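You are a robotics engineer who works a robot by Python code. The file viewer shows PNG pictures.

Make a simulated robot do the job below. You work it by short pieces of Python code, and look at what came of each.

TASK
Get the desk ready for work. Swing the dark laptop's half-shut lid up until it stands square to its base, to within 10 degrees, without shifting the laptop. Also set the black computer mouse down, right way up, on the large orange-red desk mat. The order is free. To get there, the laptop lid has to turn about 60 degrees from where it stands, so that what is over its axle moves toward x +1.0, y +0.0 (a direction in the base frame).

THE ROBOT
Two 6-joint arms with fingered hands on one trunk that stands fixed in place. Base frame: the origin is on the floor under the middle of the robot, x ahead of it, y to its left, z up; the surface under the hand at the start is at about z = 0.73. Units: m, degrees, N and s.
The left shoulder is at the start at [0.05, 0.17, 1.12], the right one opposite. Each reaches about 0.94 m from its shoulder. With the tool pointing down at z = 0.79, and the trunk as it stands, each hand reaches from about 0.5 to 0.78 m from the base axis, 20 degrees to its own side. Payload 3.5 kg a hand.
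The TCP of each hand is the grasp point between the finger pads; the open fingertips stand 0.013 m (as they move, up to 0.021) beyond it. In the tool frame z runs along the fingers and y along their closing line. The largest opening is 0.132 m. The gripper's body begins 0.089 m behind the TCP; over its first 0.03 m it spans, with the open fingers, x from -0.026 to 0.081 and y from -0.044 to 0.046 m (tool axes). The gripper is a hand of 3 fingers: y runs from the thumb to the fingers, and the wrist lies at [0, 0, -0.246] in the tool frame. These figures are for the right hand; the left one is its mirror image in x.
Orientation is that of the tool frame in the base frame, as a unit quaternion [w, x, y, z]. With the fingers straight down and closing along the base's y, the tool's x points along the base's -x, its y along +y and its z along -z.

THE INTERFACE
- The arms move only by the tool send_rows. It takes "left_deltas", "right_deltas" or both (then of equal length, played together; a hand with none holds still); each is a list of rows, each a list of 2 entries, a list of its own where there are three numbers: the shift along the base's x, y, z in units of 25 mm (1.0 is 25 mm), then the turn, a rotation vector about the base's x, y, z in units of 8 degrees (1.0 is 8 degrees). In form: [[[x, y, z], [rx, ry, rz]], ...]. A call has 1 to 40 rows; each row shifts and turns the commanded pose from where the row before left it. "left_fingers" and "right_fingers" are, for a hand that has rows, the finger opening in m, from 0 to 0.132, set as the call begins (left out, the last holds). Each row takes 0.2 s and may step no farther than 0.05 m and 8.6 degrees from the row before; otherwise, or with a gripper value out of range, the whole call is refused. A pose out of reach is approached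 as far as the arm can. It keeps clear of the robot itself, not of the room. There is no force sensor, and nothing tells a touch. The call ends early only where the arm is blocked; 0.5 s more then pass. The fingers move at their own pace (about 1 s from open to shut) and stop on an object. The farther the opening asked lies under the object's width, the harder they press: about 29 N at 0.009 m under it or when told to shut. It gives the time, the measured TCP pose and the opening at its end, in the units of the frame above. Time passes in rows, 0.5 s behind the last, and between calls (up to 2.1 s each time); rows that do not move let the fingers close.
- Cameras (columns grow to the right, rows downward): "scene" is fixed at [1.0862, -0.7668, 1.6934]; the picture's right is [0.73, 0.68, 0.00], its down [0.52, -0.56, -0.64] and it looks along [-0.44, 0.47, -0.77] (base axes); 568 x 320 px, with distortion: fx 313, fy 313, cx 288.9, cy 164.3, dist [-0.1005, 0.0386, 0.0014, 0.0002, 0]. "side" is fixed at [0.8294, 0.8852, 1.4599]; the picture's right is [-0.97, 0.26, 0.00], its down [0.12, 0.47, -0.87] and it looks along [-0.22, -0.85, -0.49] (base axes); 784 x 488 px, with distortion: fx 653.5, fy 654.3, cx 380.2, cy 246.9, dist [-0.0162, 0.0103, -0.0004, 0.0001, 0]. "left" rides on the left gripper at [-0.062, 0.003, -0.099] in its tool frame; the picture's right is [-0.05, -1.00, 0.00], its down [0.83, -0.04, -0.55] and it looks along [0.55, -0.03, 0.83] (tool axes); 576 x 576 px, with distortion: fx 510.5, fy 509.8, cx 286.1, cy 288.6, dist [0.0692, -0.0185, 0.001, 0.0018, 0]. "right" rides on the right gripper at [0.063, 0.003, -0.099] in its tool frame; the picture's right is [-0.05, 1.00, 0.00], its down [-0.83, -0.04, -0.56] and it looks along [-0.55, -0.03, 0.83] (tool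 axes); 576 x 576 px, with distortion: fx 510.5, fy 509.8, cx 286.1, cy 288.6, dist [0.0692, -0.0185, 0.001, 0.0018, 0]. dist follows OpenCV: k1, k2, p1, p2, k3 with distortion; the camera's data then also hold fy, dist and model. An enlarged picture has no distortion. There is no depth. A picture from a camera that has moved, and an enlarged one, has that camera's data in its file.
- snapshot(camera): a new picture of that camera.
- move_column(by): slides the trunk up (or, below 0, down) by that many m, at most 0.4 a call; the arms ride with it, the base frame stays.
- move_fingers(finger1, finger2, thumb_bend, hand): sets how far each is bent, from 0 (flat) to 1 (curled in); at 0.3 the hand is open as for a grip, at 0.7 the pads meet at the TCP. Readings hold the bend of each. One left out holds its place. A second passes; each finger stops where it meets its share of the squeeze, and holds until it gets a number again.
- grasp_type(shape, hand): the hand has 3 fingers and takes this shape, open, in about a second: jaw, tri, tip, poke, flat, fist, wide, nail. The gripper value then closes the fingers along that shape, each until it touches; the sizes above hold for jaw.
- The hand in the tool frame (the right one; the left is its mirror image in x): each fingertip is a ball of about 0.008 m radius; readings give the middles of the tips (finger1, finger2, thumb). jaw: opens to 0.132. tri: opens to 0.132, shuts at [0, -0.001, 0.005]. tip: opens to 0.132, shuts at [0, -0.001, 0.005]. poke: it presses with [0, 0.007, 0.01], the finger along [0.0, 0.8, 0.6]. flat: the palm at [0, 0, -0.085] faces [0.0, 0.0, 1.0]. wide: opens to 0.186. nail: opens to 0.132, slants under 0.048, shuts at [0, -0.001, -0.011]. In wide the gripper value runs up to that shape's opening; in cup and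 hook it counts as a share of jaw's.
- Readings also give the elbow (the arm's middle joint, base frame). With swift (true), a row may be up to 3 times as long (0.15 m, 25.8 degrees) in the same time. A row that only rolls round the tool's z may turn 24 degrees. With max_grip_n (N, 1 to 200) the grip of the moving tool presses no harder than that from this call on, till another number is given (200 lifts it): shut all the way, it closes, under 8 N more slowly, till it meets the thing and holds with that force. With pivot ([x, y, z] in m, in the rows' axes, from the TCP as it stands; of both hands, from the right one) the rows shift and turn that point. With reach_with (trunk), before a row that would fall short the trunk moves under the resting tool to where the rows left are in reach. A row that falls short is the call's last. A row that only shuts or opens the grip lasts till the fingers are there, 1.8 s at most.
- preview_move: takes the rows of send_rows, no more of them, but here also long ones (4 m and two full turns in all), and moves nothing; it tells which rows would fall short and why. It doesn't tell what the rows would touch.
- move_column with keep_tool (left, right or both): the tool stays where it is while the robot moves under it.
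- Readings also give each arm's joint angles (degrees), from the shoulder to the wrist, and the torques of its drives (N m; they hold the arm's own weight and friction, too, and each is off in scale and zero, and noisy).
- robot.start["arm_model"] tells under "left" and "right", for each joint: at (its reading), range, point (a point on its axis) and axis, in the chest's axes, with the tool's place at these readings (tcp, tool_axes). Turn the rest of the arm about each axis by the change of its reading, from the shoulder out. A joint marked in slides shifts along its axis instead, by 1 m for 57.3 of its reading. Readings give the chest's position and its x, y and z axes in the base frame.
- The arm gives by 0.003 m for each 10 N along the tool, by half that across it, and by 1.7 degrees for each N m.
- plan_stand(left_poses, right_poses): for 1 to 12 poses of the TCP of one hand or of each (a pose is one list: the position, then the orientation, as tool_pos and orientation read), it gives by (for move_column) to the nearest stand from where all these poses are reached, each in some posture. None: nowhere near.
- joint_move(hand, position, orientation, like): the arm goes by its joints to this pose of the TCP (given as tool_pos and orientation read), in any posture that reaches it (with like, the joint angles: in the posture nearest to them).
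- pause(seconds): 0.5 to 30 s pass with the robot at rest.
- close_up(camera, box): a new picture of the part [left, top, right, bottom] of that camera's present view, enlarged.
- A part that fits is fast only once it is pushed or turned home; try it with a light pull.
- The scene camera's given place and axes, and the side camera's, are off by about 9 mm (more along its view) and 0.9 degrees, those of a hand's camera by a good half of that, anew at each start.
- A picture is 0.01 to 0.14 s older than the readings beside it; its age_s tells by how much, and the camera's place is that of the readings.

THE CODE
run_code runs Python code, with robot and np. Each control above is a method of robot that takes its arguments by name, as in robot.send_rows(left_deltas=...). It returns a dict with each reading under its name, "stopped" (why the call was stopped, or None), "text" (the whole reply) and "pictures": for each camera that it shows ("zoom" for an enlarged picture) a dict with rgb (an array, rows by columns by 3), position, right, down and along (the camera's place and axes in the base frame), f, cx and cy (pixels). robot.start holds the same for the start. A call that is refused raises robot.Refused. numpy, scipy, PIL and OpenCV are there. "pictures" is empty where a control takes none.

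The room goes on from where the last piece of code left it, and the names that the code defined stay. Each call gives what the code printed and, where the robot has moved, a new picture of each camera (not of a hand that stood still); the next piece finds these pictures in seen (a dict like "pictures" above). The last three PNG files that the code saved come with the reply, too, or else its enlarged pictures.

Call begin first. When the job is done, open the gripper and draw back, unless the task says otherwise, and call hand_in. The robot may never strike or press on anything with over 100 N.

Request:
begin()

```text
The code runs in /workdir/runs/start0.
time_s: 0.0
left_tool_pos: [0.589, 0.1581, 1.1123]
left_orientation: [-0.001, 0.0, 1.0, 0.001]
left_grip_width: 0.1321
left_shape: jaw
left_bend: [0.3, 0.3, 0.3]
left_fingertips: [[-0.0123, 0.0746, 0.0048], [0.0123, 0.0742, 0.0051], [0.0004, -0.075, 0.0037]]
left_joint angles: [-1.4, 114.1, 0.0, 9.7, 0.0, -114.0, 91.4]
left_joint torques: [1.17, 11.45, 0.1, 10.88, -0.06, 0.13, 0.06]
left_elbow: [0.498, 0.1598, 1.3178]
right_tool_pos: [0.618, -0.3107, 1.141]
right_orientation: [0.0, 0.001, 1.0, 0.0]
right_grip_width: 0.1318
right_shape: jaw
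right_bend: [0.3, 0.3, 0.3]
right_fingertips: [[0.0112, 0.0734, 0.0053], [-0.0117, 0.0738, 0.0049], [-0.0003, -0.075, 0.0033]]
right_joint angles: [13.9, 114.6, 0.0, 12.8, 0.0, -114.6, -103.9]
right_joint torques: [-0.12, 15.03, 0.53, 12.34, 0.24, -0.1, -0.14]
right_elbow: [0.531, -0.2868, 1.3469]
trunk travel left (down, up): [-0.605, 0.105]
chest position: [0.0007, 0.0008, 1.1191]
chest axes: [[1.0, 0.0, -0.0002], [0.0, 1.0, 0.0002], [0.0002, -0.0002, 1.0]]
at 0 s; pictures: scene, right, left, side
```

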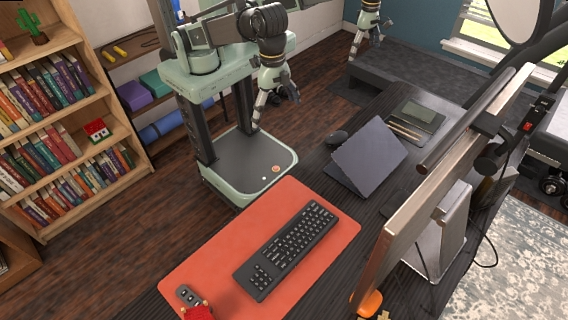

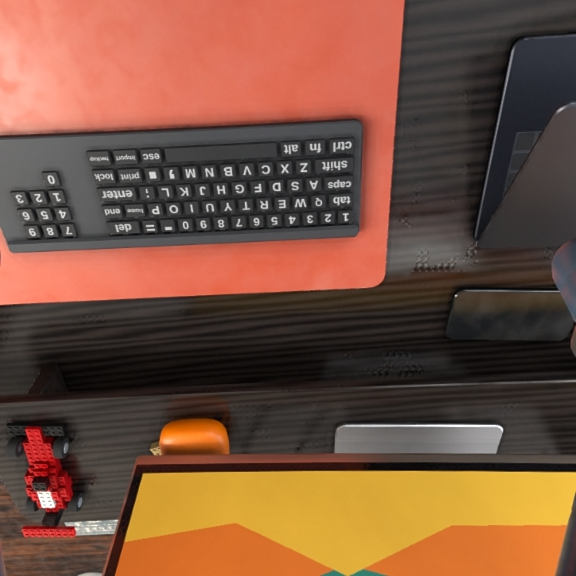

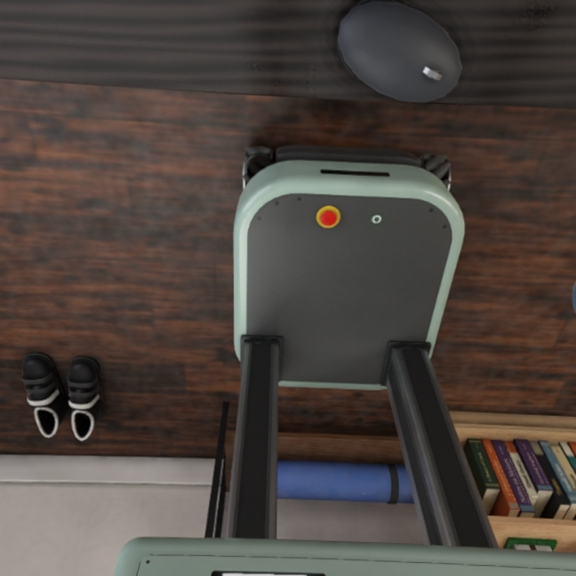

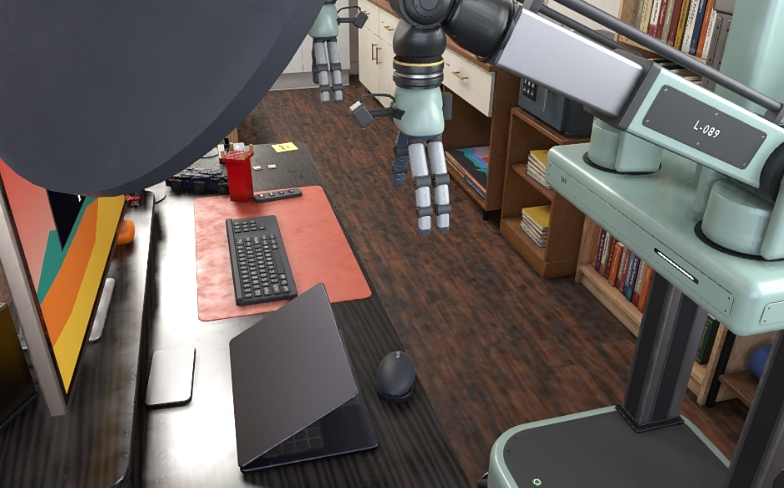

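```python
import json
from PIL import Image
s=robot.start
print(s.keys())
print(json.dumps(s['arm_model'],default=lambda o:o.tolist() if hasattr(o,'tolist') else str(o)))
for k,v in s['pictures'].items():
    print(k,{a:(b if a!='rgb' else b.shape) for a,b in v.items()})
z1=robot.close_up(camera='side',box=[200,260,460,488])
z2=robot.close_up(camera='scene',box=[300,90,450,210])
z3=robot.close_up(camera='scene',box=[140,160,380,320])
for z in (z1,z2,z3):
    print({a:(b if a!='rgb' else b.shape) for a,b in z['pictures']['zoom'].items()})
```

```text
dict_keys(['stopped', 'text', 'time_s', 'left_tool_pos', 'left_orientation', 'left_grip_width', 'left_shape', 'left_bend', 'left_fingertips', 'left_joint angles', 'left_joint torques', 'left_elbow', 'right_tool_pos', 'right_orientation', 'right_grip_width', 'right_shape', 'right_bend', 'right_fingertips', 'right_joint angles', 'right_joint torques', 'right_elbow', 'trunk travel left (down, up)', 'chest position', 'chest axes', 'pictures', 'arm_model'])
{"left": {"at": [-1.39, 114.07, 0.0, 9.67, -0.05, -114.03, 91.38], "range": [[-107.0, 107.0], [38.0, 138.0], [0.0, 0.0], [0.0, 16.0], [-164.0, 164.0], [-115.0, 115.0], [-172.0, 172.0]], "point": [[0.0498, 0.1702, -0.1293], [0.0497, 0.1702, 0.0007], [0.3235, 0.1636, 0.1231], [0.4958, 0.1594, 0.2001], [0.4958, 0.1594, 0.2001], [0.5871, 0.1572, 0.2409], [0.5872, 0.1572, 0.1759]], "axis": [[-0.0002, 0.0002, 1.0], [-0.0243, -0.9997, 0.0002], [0.0, 0.0, 0.0], [0.9127, -0.0221, 0.408], [-0.9127, 0.0221, -0.408], [-0.024, -0.9997, -0.0006], [-0.0009, -0.0005, 1.0]], "slides": [false, false, false, true, false, false, false], "tcp": [0.5873, 0.1573, -0.0054], "tool_axes": [[-1.0, -0.0001, -0.0009], [-0.0001, 1.0, 0.0005], [0.0009, 0.0005, -1.0]]}, "right": {"at": [13.88, 114.63, 0.0, 12.8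, 0.0, -114.61, -103.87], "range": [[-107.0, 107.0], [38.0, 138.0], [0.0, 0.0], [0.0, 16.0], [-164.0, 164.0], [-115.0, 115.0], [-172.0, 172.0]], "point": [[0.0498, -0.1698, -0.1293], [0.0497, -0.1698, 0.0007], [0.3144, -0.2352, 0.1259], [0.5292, -0.2883, 0.2273], [0.5292, -0.2883, 0.2273], [0.6174, -0.3101, 0.269], [0.6175, -0.3101, 0.204]], "axis": [[0.0002, -0.0002, -1.0], [-0.2399, -0.9708, 0.0001], [0.0, 0.0, 0.0], [0.8824, -0.218, 0.417], [0.8824, -0.218, 0.417], [-0.2399, -0.9708, 0.0001], [0.0005, -0.0002, -1.0]], "slides": [false, false, false, true, false, false, false], "tcp": [0.6176, -0.3101, 0.0227], "tool_axes": [[-1.0, 0.0002, -0.0005], [0.0002, 1.0, -0.0002], [0.0005, -0.0002, -1.0]]}}
scene {'position': array([ 1.0862, -0.7668,  1.6934]), 'right': array([0.7335, 0.6797, 0.    ]), 'down': array([ 0.5203, -0.5614, -0.6436]), 'along': array([-0.4375,  0.472 , -0.7654]), 'f': 313.0, 'cx': 288.9, 'cy': 164.3, 'fy': 313.0, 'dist': array([-0.1005,  0.0386,  0.0014,  0.0002,  0.    ]), 'model': 'radial', 'age_s': 0.108, 'rgb': (320, 568, 3)}
right {'position': array([ 0.555 , -0.308 ,  1.2401]), 'right': array([0.0531, 0.9985, 0.0015]), 'down': array([ 0.8305, -0.045 ,  0.5552]), 'along': array([ 0.5545, -0.0282, -0.8317]), 'f': 510.5, 'cx': 286.1, 'cy': 288.6, 'fy': 509.8, 'dist': array([ 0.0692, -0.0185,  0.001 ,  0.0018,  0.    ]), 'model': 'radial', 'age_s': 0.114, 'rgb': (576, 576, 3)}
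left {'position': array([0.6507, 0.1594, 1.213 ]), 'right': array([ 0.0522, -0.9986, -0.0022]), 'down': array([-0.8296, -0.0445,  0.5566]), 'along': array([-0.5559, -0.0273, -0.8308]), 'f': 510.5, 'cx': 286.1, 'cy': 288.6, 'fy': 509.8, 'dist': array([ 0.0692, -0.0185,  0.001 ,  0.0018,  0.    ]), 'model': 'radial', 'age_s': 0.133, 'rgb': (576, 576, 3)}
side {'position': array([0.8294, 0.8852, 1.4599]), 'right': array([-0.9668,  0.2556,  0.    ]), 'down': array([ 0.124 ,  0.469 , -0.8744]), 'along': array([-0.2235, -0.8454, -0.4851]), 'f': 653.5, 'cx': 380.2, 'cy': 246.9, 'fy': 654.3, 'dist': array([-0.0162,  0.0103, -0.0004,  0.0001,  0.    ]), 'model': 'radial', 'age_s': 0.114, 'rgb': (488, 784, 3)}
{'position': array([0.8294, 0.8852, 1.4599]), 'right': array([-0.9668,  0.2556,  0.    ]), 'down': array([ 0.124 ,  0.469 , -0.8744]), 'along': array([-0.2235, -0.8454, -0.4851]), 'f': 1395.9, 'cx': 499.6, 'cy': -28.0, 'age_s': 0.114, 'rgb': (488, 784, 3)}
{'position': array([ 1.0862, -0.7668,  1.6934]), 'right': array([0.7335, 0.6797, 0.    ]), 'down': array([ 0.5203, -0.5614, -0.6436]), 'along': array([-0.4375,  0.472 , -0.7654]), 'f': 808.4, 'cx': 55.0, 'cy': 198.2, 'age_s': 0.108, 'rgb': (319, 568, 3)}
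{'position': array([ 1.0862, -0.7668,  1.6934]), 'right': array([0.7335, 0.6797, 0.    ]), 'down': array([ 0.5203, -0.5614, -0.6436]), 'along': array([-0.4375,  0.472 , -0.7654]), 'f': 600.1, 'cx': 342.7, 'cy': 8.5, 'age_s': 0.108, 'rgb': (319, 568, 3)}
at 0 s; pictures: 002_zoom.png, 003_zoom.png, 004_zoom.png
```

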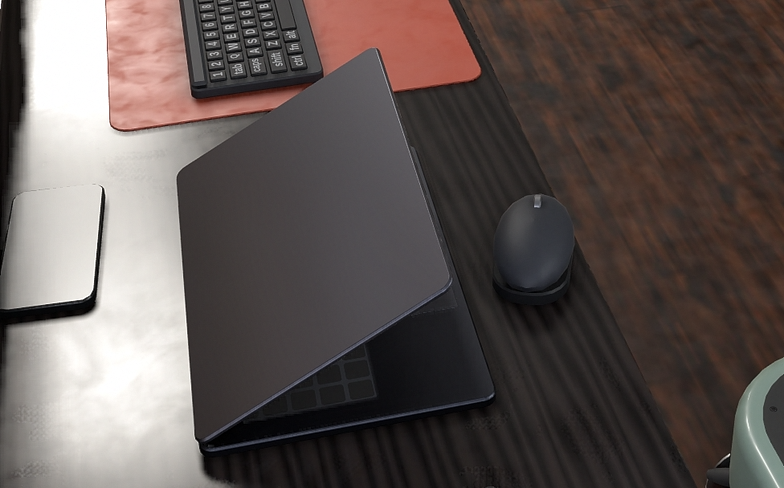

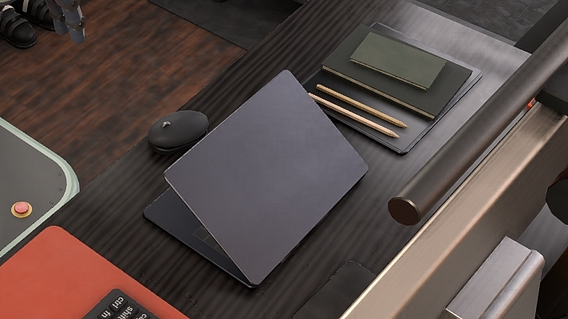

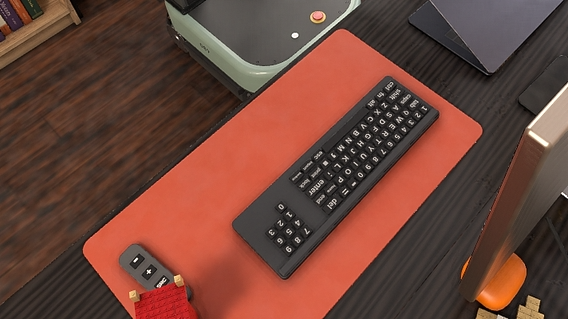

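```python
import cv2
from scipy.spatial.transform import Rotation as R
def ray(p,uv):
    K=np.array([[p['f'],0,p['cx']],[0,p.get('fy',p['f']),p['cy']],[0,0,1.]])
    d=p.get('dist',None)
    if d is None: d=np.zeros(5)
    n=cv2.undistortPoints(np.array([[uv]],float),K,np.array(d,float))[0,0]
    v=n[0]*np.array(p['right'])+n[1]*np.array(p['down'])+np.array(p['along'])
    return np.array(p['position'],float),v/np.linalg.norm(v)
def onz(p,uv,z):
    o,v=ray(p,uv); return o+v*(z-o[2])/v[2]
def tri(*obs):
    A=np.zeros((3,3));b=np.zeros(3);rs=[]
    for p,uv in obs:
        o,v=ray(p,uv);M=np.eye(3)-np.outer(v,v);A+=M;b+=M@o;rs.append((o,M))
    x=np.linalg.solve(A,b)
    return x.round(4),[round(float(np.linalg.norm(M@(x-o))),4) for o,M in rs]
def proj(p,X):
    X=np.atleast_2d(np.array(X,float))-np.array(p['position'])
    c=np.stack([X@p['right'],X@p['down'],X@p['along']],1)
    K=np.array([[p['f'],0,p['cx']],[0,p.get('fy',p['f']),p['cy']],[0,0,1.]])
    d=p.get('dist',None)
    if d is None: d=np.zeros(5)
    return cv2.projectPoints(c,np.zeros(3),np.zeros(3),K,np.array(d,float))[0][:,0]
Z1=z1['pictures']['zoom'];Z2=z2['pictures']['zoom'];Z3=z3['pictures']['zoom']
P0=s['pictures']
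print('lid top right(-y)',tri((Z1,(376,48)),(Z2,(163,174))))
print('lid top left(+y)',tri((Z1,(452,284)),(Z2,(287,69))))
print('hinge -y',tri((Z1,(177,175)),(Z2,(256,285))))
print('hinge +y',tri((Z1,(198,441)),(Z2,(368,168))))
print('base front -y',tri((Z1,(414,148)),(Z2,(143,213))))
print('mouse wheel',tri((Z1,(537,201)),(Z2,(166,124))), tri((Z1,(537,201)),(Z2,(166,124)),(P0['left'],(432,73))))
print('mat corner front +y',tri((Z1,(481,78)),(Z3,(341,28))))
print('mat corner back +y',tri((Z1,(111,130)),(Z3,(484,130))), tri((Z1,(111,130)),(Z3,(484,130)),(P0['right'],(384,286))))
for uv in [(341,28),(484,130),(82,248),(389,76),(439,114),(284,279),(232,224),(130,245),(150,290)]:
    print(uv,onz(Z3,uv,0.735).round(3))
print('base front +y',onz(Z1,(495,398),0.74))
```

```text
lid top right(-y) (array([ 0.677 , -0.1006,  0.8361]), [0.0011, 0.0011])
lid top left(+y) (array([0.6845, 0.2064, 0.8421]), [0.0029, 0.0029])
hinge -y (array([ 0.8541, -0.1012,  0.7368]), [0.0036, 0.0036])
hinge +y (array([0.8593, 0.2024, 0.743 ]), [0.0051, 0.0051])
base front -y (array([ 0.6498, -0.1002,  0.727 ]), [0.0032, 0.0032])
mouse wheel (array([0.5784, 0.0445, 0.7651]), [0.0021, 0.0021]) (array([0.5751, 0.0416, 0.7656]), [0.0017, 0.0062, 0.0075])
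mat corner front +y (array([ 0.5606, -0.2065,  0.7188]), [0.0015, 0.0015])
mat corner back +y (array([ 0.909 , -0.2048,  0.7218]), [0.0043, 0.0043]) (array([ 0.9078, -0.2054,  0.7199]), [0.0035, 0.0055, 0.0029])
(341, 28) [ 0.571 -0.216  0.735]
(484, 130) [ 0.916 -0.212  0.735]
(82, 248) [ 0.572 -0.811  0.735]
(389, 76) [ 0.717 -0.239  0.735]
(439, 114) [ 0.837 -0.241  0.735]
(284, 279) [ 0.837 -0.628  0.735]
(232, 224) [ 0.715 -0.627  0.735]
(130, 245) [ 0.623 -0.758  0.735]
(150, 290) [ 0.701 -0.775  0.735]
base front +y [0.65470537 0.21205435 0.74      ]
at 0 s; pictures: none, as the robot has not moved
```

```python
def save(p,name,scale=1):
    im=Image.fromarray(p['rgb'])
    if scale!=1: im=im.resize((int(im.width*scale),int(im.height*scale)),Image.LANCZOS)
    im.save(name)
save(P0['scene'],'scene_big.png',2.5)
save(P0['side'],'side_big.png',1.8)
for uv in [(340,35),(462,65),(400,0),(415,102),(432,73)]:
    print(uv,onz(P0['left'],uv,0.745).round(3))
for uv in [(0,78),(250,95),(576,108)]:
    print('desk edge',uv,onz(P0['left'],uv,0.722).round(3))
```

```text
(340, 35) [0.59  0.113 0.745]
(462, 65) [0.572 0.009 0.745]
(400, 0) [0.616 0.069 0.745]
(415, 102) [0.541 0.042 0.745]
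(432, 73) [0.564 0.032 0.745]
desk edge (0, 78) [0.534 0.41  0.722]
desk edge (250, 95) [0.534 0.188 0.722]
desk edge (576, 108) [ 0.535 -0.111  0.722]
at 0 s; pictures: scene_big.png, side_big.png
```

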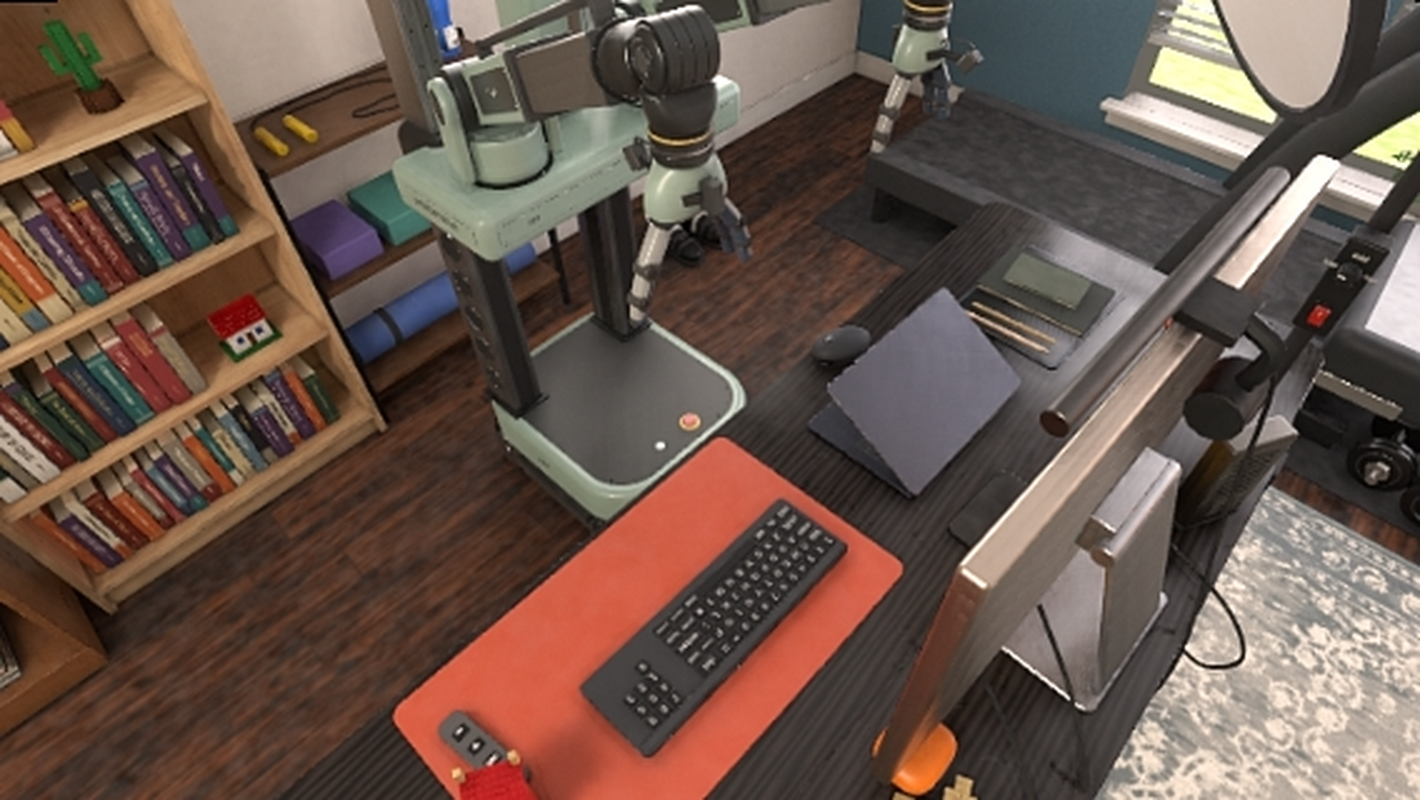

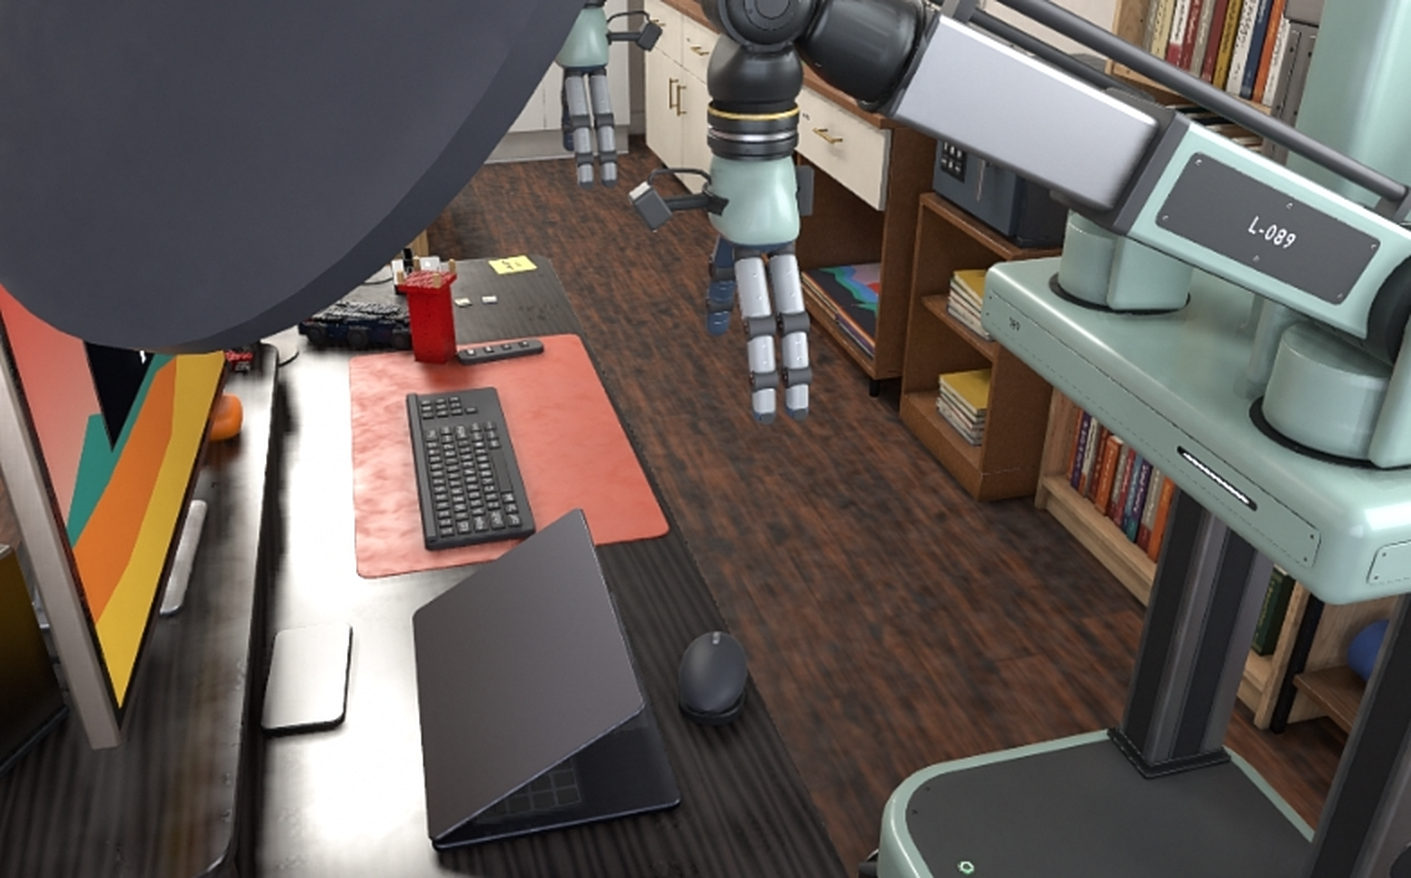

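```python
print('lamp low',tri((P0['scene'],(524,46)),(P0['side'],(94,193))))
print('lamp edge',tri((P0['scene'],(486,0)),(P0['side'],(310,20))))
print('monitor -y bottom',tri((P0['scene'],(352,311)),(P0['side'],(124,196))),tri((P0['scene'],(352,311)),(P0['right'],(135,457))))
last={'r':s}
def rd(r=None):
    if r is not None: last['r']=r
    return last['r']
def q2R(q): return R.from_quat([q[1],q[2],q[3],q[0]])
def R2q(r): q=r.as_quat(); return [float(q[3]),float(q[0]),float(q[1]),float(q[2])]
cmd={h:(np.array(s[h+'_tool_pos']),q2R(s[h+'_orientation'])) for h in ('left','right')}
def rows_to(h,pos,rot=None,step=0.03,astep=6,n=None,frm=None):
    p0,r0=frm or cmd[h]
    if rot is None: rot=r0
    dp=np.array(pos)-p0; dr=np.degrees((rot*r0.inv()).as_rotvec())
    if n is None: n=int(max(1,np.ceil(np.linalg.norm(dp)/step),np.ceil(np.linalg.norm(dr)/astep)))
    return [[(dp/n/0.025).tolist(),(dr/n/8).tolist()] for _ in range(n)]
def show(r,hs=('left','right')):
    print('t',r['time_s'],'stopped',r['stopped'])
    for h in hs:
        print(h,r[h+'_tool_pos'],r[h+'_orientation'],'w',r[h+'_grip_width'],'J',r[h+'_joint angles'],'T',r[h+'_joint torques'])
def go(h,pos,rot=None,step=0.03,astep=6,n=None,fingers=None,extra=0,**kw):
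    if rot is None: rot=cmd[h][1]
    rows=rows_to(h,pos,rot,step,astep,n)+[[[0,0,0],[0,0,0]]]*extra
    a={h+'_deltas':rows}
    if fingers is not None: a[h+'_fingers']=fingers
    r=robot.send_rows(**a,**kw); rd(r)
    cmd[h]=(np.array(pos,float),rot)
    err=np.array(r[h+'_tool_pos'])-pos
    aerr=np.degrees((q2R(r[h+'_orientation'])*rot.inv()).as_rotvec())
    show(r,(h,)); print('  err',err.round(4),aerr.round(1))
    if r['stopped']: print(r['text']); cmd[h]=(np.array(r[h+'_tool_pos']),q2R(r[h+'_orientation']))
    return r
DOWN=q2R([0,0,1,0])
print(robot.preview_move(left_deltas=rows_to('left',[0.52,0.36,1.05]))['text'])
print(robot.preview_move(right_deltas=rows_to('right',[0.50,0.03,0.98]))['text'])
```

```text
lamp low (array([0.9838, 0.3285, 1.2348]), [0.0476, 0.0476])
lamp edge (array([0.8074, 0.4132, 1.3417]), [0.063, 0.063])
monitor -y bottom (array([ 1.0477, -0.505 ,  0.8693]), [0.0104, 0.0104]) (array([ 1.0524, -0.5044,  0.8464]), [0.0092, 0.0092])
every row is in reach
left fingertips at the last pose, as now bent (base frame): [[0.531, 0.433, 1.046], [0.507, 0.433, 1.046], [0.519, 0.284, 1.047]]
every row is in reach
right fingertips at the last pose, as now bent (base frame): [[0.488, 0.104, 0.976], [0.512, 0.104, 0.976], [0.5, -0.045, 0.977]]
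at 0 s; pictures: scene, side
```

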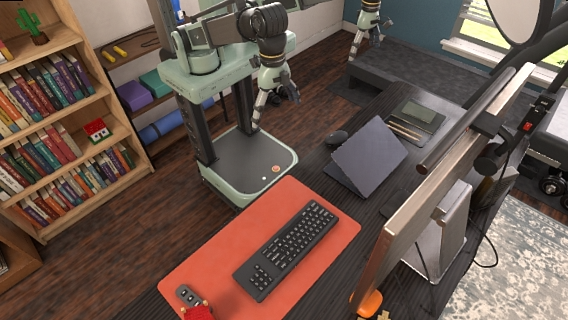

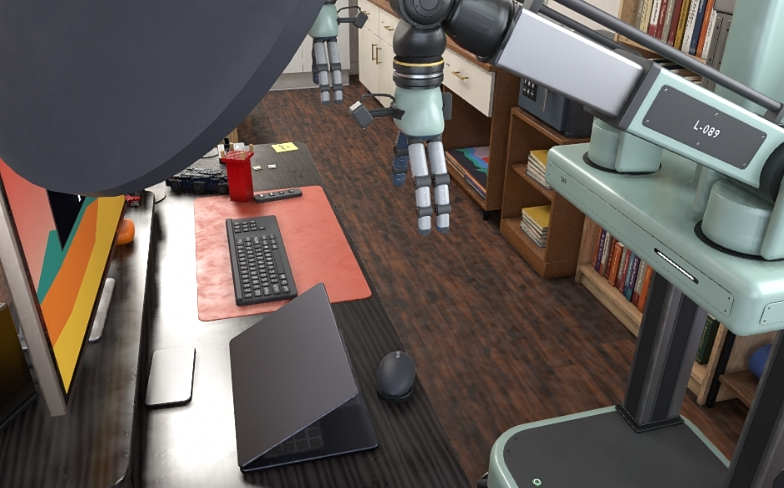

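```python
r=go('left',[0.49,0.34,1.03],DOWN)
r=go('right',[0.49,0.03,0.98],DOWN)
print(r['pictures'].keys())
A=robot.snapshot(camera='right')['pictures']['right']
```

```text
t 2.6 stopped None
left [0.4867, 0.3381, 1.0301] [-0.001, 0.0, 1.0, 0.0] w 0.1321 J [21.0, 108.5, 0.0, 4.3, 0.0, -108.5, 69.0] T [0.94, 9.9, 0.03, 8.74, -0.08, 0.11, 0.05]
  err [-0.0033 -0.0019  0.0001] [0.  0.1 0. ]
t 6.5 stopped None
right [0.4922, 0.0279, 0.9828] [0.0, 0.001, 1.0, 0.0] w 0.1318 J [-24.2, 102.7, 0.0, 4.4, 0.0, -102.7, -65.8] T [0.53, 13.1, 0.38, 8.12, 0.3, -0.12, -0.1]
  err [ 0.0022 -0.0021  0.0028] [ 0.   0.  -0.1]
dict_keys([])
at 7 s; pictures: scene, right, left, side
```

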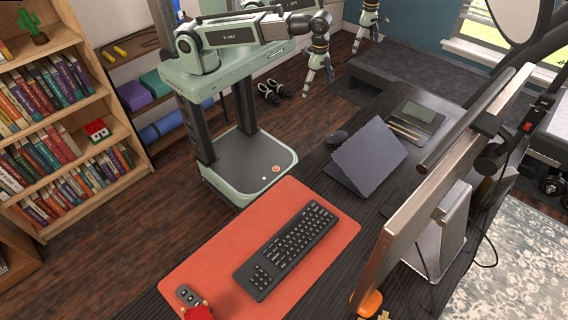

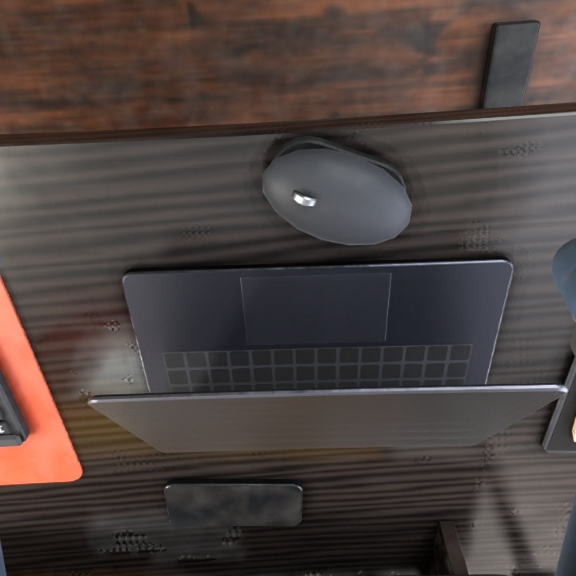

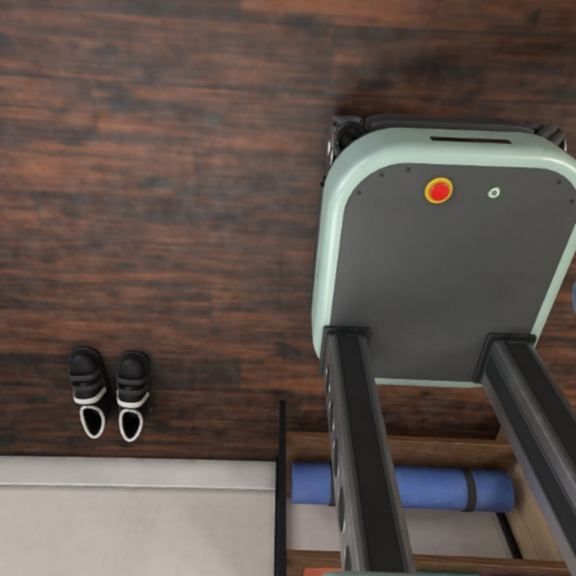

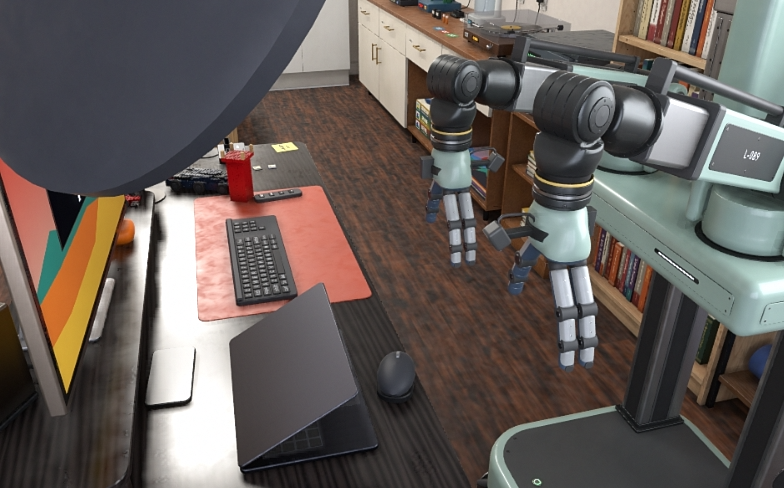

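```python
A=seen['right']
r=go('right',[0.52,-0.12,0.94],DOWN,extra=2)
B=robot.snapshot(camera='right')['pictures']['right']
r=go('right',[0.60,0.06,0.96],DOWN,extra=2)
C=robot.snapshot(camera='right')['pictures']['right']
save(A,'A.png',2);save(B,'B.png',2);save(C,'C.png',2)
```

```text
t 8.3 stopped None
right [0.5203, -0.1193, 0.9405] [0.0, 0.001, 1.0, 0.001] w 0.1318 J [-6.1, 98.2, 0.0, 3.3, 0.1, -98.2, -83.9] T [-0.15, 12.29, 0.08, 5.0, 0.16, 0.0, -0.15]
  err [0.0003 0.0007 0.0005] [ 0.1  0.  -0.1]
t 10.3 stopped None
right [0.6017, 0.0609, 0.9619] [0.0, 0.001, 1.0, -0.001] w 0.1318 J [-22.5, 98.4, 0.0, 10.6, 0.0, -98.4, -67.5] T [0.4, 14.72, 0.49, 6.03, 0.32, 0.07, -0.18]
  err [0.0017 0.0009 0.0019] [-0.1  0.  -0.1]
at 10 s; pictures: scene, right, side, A.png, B.png, C.png
```

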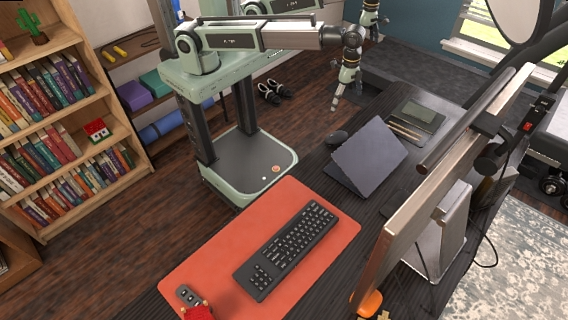

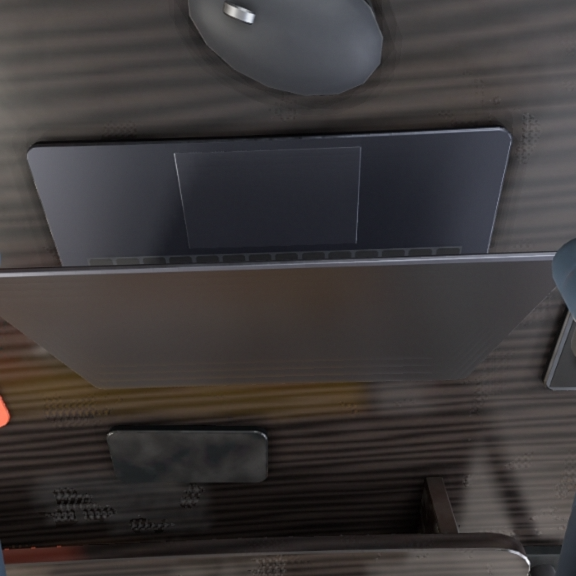

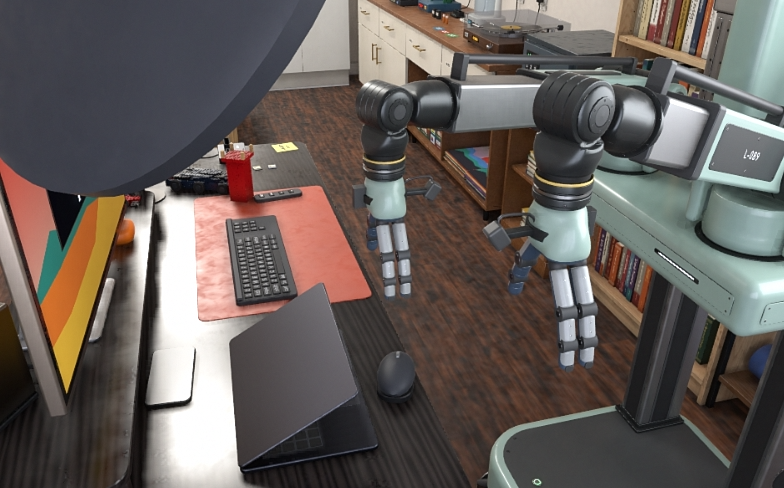

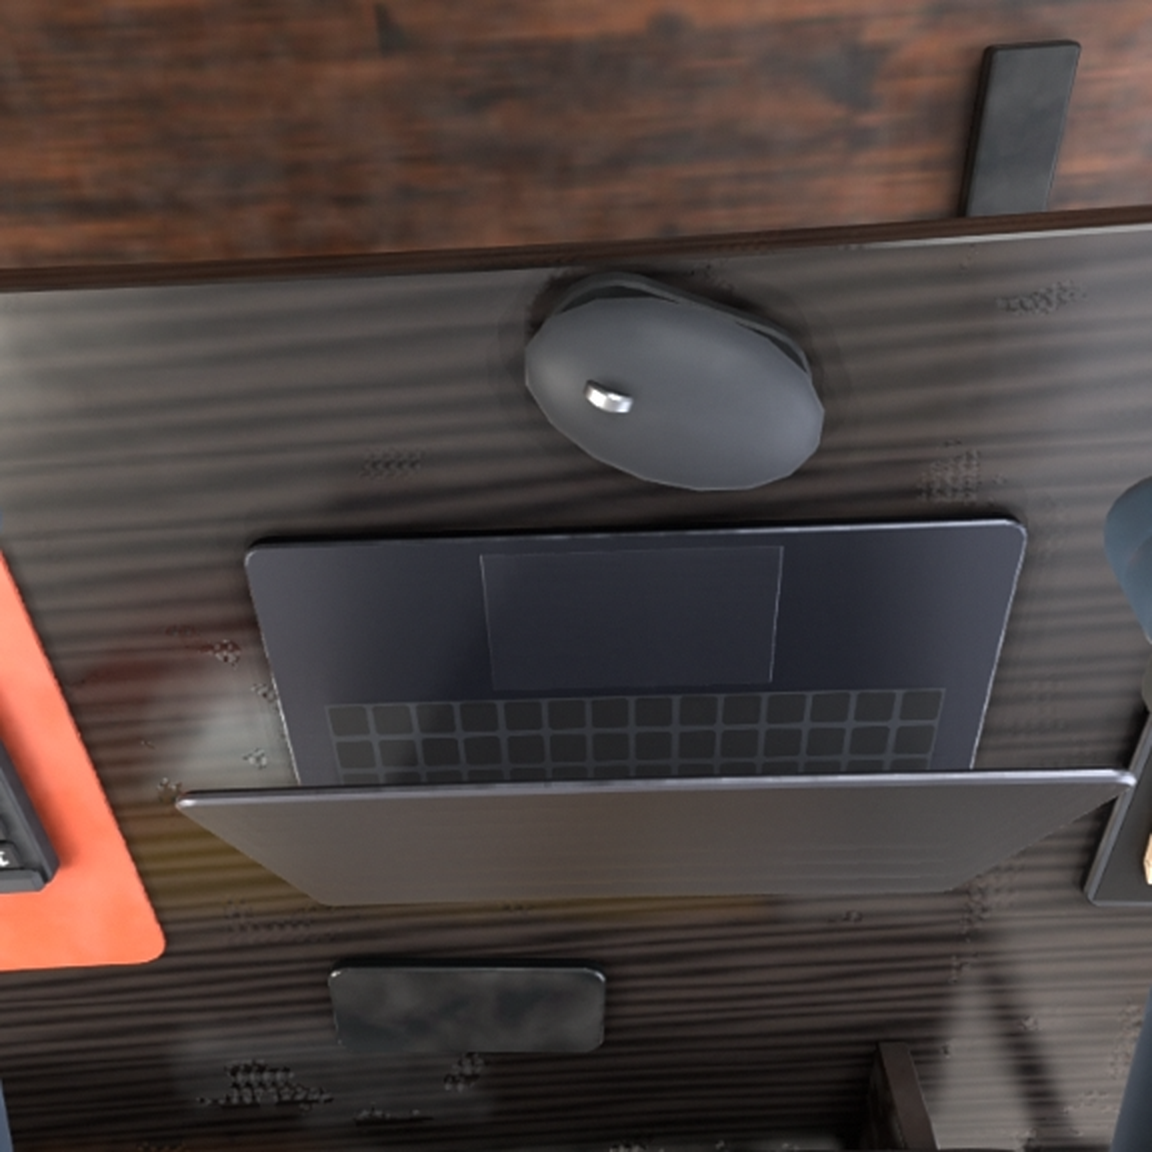

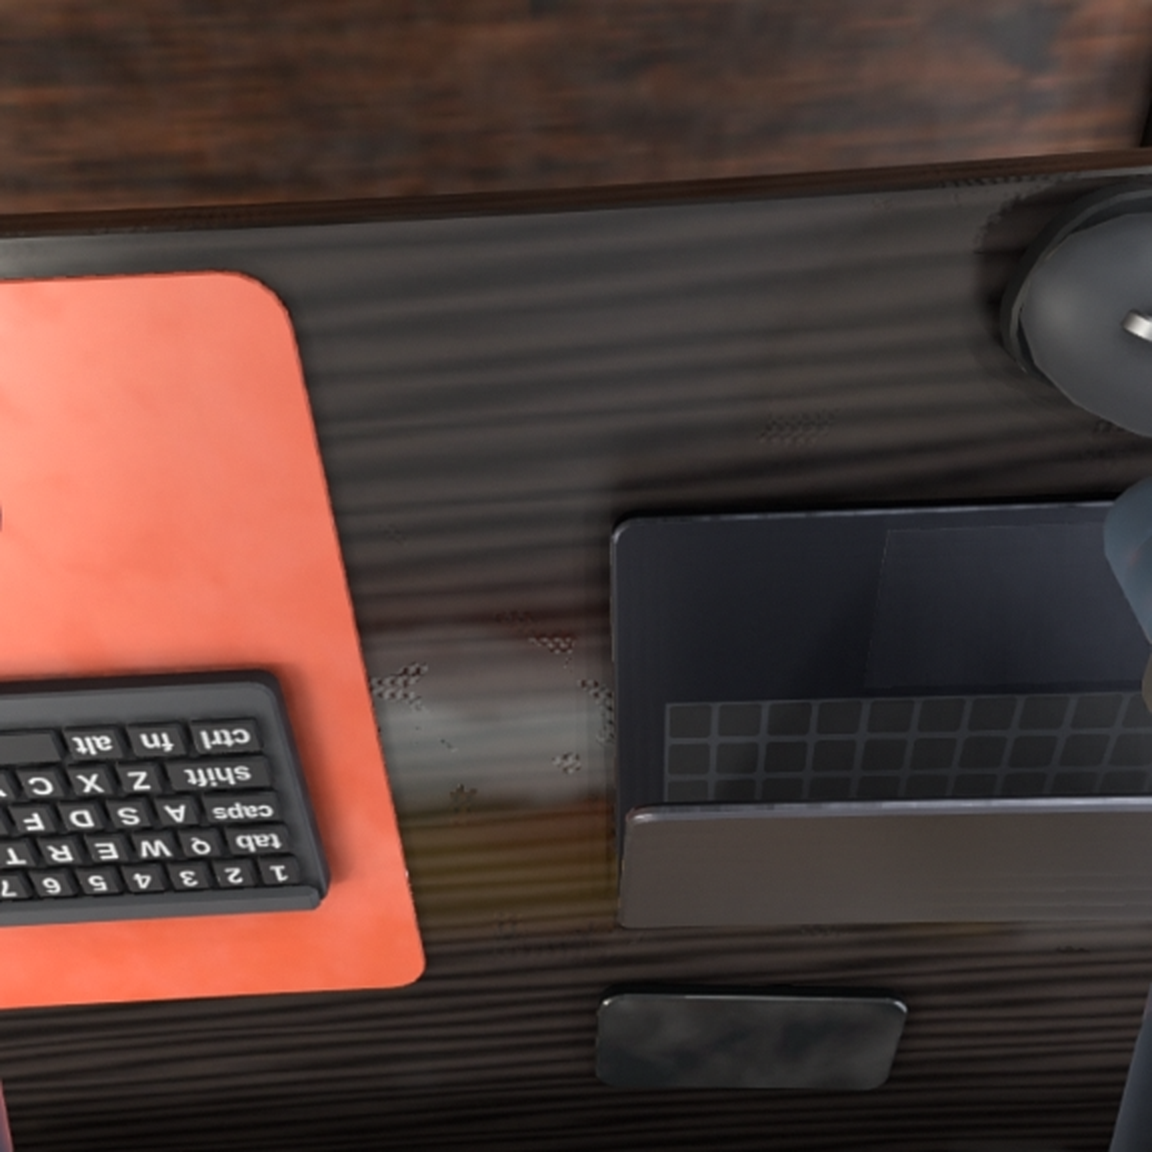

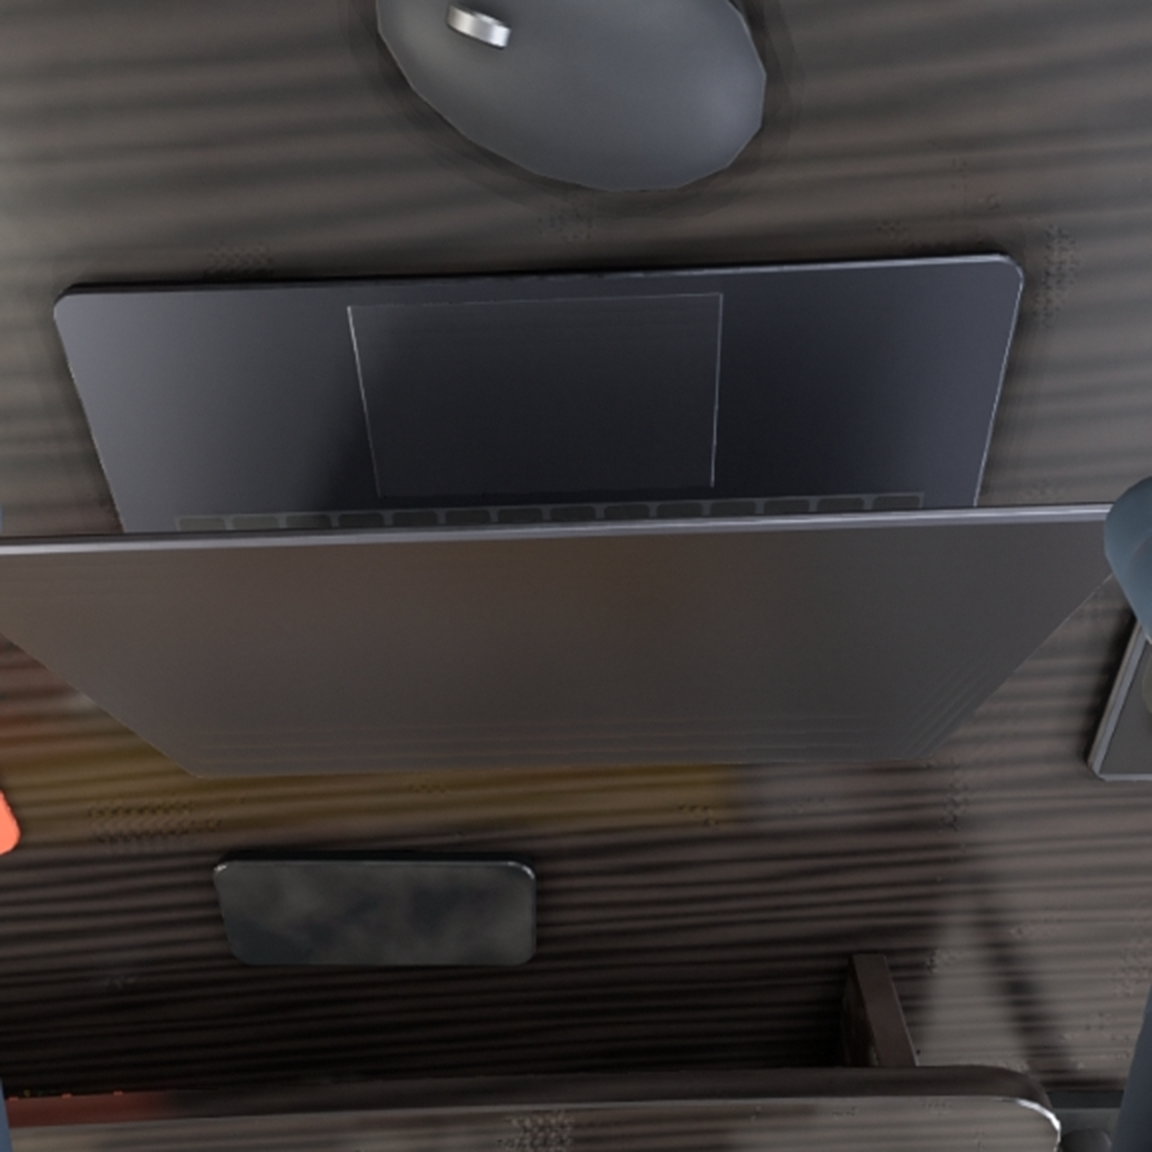

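```python
def h(u,v): return (u/2-0.25,v/2-0.25)
print('pad FL',tri((A,h(481,556)),(B,h(888,531)),(C,h(349,307))))
print('pad FR',tri((A,h(783,547)),(C,h(722,294))))
print('pad BL',tri((A,h(494,689)),(B,h(866,686)),(C,h(381,496))))
print('pad BR',tri((A,h(772,682)),(C,h(713,485))))
print('kbd FL',tri((A,h(326,705)),(B,h(666,703)),(C,h(176,517))))
print('base F -y',tri((A,h(249,551)),(B,h(618,526)),(C,h(60,300))))
print('base F +y',tri((A,h(1021,524)),(C,h(1016,263))))
print('lid -y',tri((A,h(182,801)),(B,h(634,816))))
print('wheel',tri((A,h(610,398)),(C,h(479,27))))
print('desk mark',tri((A,h(393,464)),(B,h(797,428)),(C,h(240,258))))
print('desk mark2',tri((A,h(256,758)),(B,h(567,762))))
print('desk mark3',tri((A,h(224,652)),(B,h(555,643))))
print('mat corner',tri((A,h(161,955)),(B,h(421,980)),(C,h(15,847))))
print('lid back -y',tri((A,h(325,903)),(B,h(623,925)),(C,h(195,773))))
print('phone',tri((A,h(333,972)),(B,h(603,1000)),(C,h(219,867))))
```

```text
pad FL (array([ 0.6476, -0.016 ,  0.7362]), [0.0012, 0.0009, 0.0006])
pad FR (array([0.6473, 0.1033, 0.7421]), [0.0005, 0.0005])
pad BL (array([ 0.7164, -0.0168,  0.737 ]), [0.0014, 0.001, 0.0007])
pad BR (array([0.715 , 0.1023, 0.7428]), [0.0004, 0.0004])
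kbd FL (array([ 0.7225, -0.0926,  0.7355]), [0.0011, 0.0009, 0.0003])
base F -y (array([ 0.6425, -0.109 ,  0.7328]), [0.0012, 0.0008, 0.0006])
base F +y (array([0.6444, 0.194 , 0.7381]), [0.0003, 0.0003])
lid -y (array([ 0.6725, -0.1096,  0.84  ]), [0.0008, 0.0008])
wheel (array([0.5678, 0.0373, 0.7715]), [0.0004, 0.0004])
desk mark (array([ 0.624 , -0.0496,  0.7134]), [0.0059, 0.0082, 0.0127])
desk mark2 (array([ 0.7574, -0.1332,  0.7299]), [0.001, 0.001])
desk mark3 (array([ 0.6972, -0.1345,  0.7271]), [0.0009, 0.0009])
mat corner (array([ 0.8925, -0.2116,  0.7333]), [0.001, 0.0007, 0.0005])
lid back -y (array([ 0.8409, -0.1128,  0.7459]), [0.0012, 0.0005, 0.0007])
phone (array([ 0.9138, -0.1241,  0.7326]), [0.0011, 0.0004, 0.0007])
at 10 s; pictures: none, as the robot has not moved
```

```python
outA=[(525,365),(528,345),(553,314),(600,297),(650,298),(710,312),(765,342),(805,375),(823,410),(820,440),(790,473),(745,488),(700,490),(630,473),(570,440),(540,405)]
pts=np.array([onz(A,h(*p),0.75)[:2] for p in outA],np.float32)
e=cv2.fitEllipse(pts*1000);print(e)
def yaw(a): return R.from_euler('z',a,degrees=True)*DOWN
print(robot.preview_move(right_deltas=rows_to('right',[0.575,0.05,0.90],yaw(-113)))['text'])
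r=go('right',[0.575,0.05,0.93],yaw(-113),extra=2,fingers=0.085)
D=robot.snapshot(camera='right')['pictures']['right'];save(D,'D.png',2)
print(r['right_fingertips'],r['right_bend'])
```

```text
((579.1439819335938, 60.06953430175781), (64.90376281738281, 109.85649871826172), 155.48370361328125)
every row is in reach
right fingertips at the last pose, as now bent (base frame): [[0.648, 0.033, 0.895], [0.639, 0.01, 0.895], [0.506, 0.08, 0.896]]
t 14.5 stopped None
right [0.5763, 0.0502, 0.9303] [0.001, 0.833, 0.553, -0.001] w 0.0832 J [-22.8, 95.8, 0.0, 8.8, -0.1, -95.9, 45.7] T [-0.02, 15.05, 0.08, 5.23, 0.27, -0.09, -0.03]
  err [0.0013 0.0002 0.0003] [-0.2  0.   0.2]
[[0.012, 0.0495, 0.0063], [-0.012, 0.0504, 0.006], [0.0012, -0.052, 0.0027]] [0.44, 0.44, 0.45]
at 15 s; pictures: scene, right, side, D.png
```

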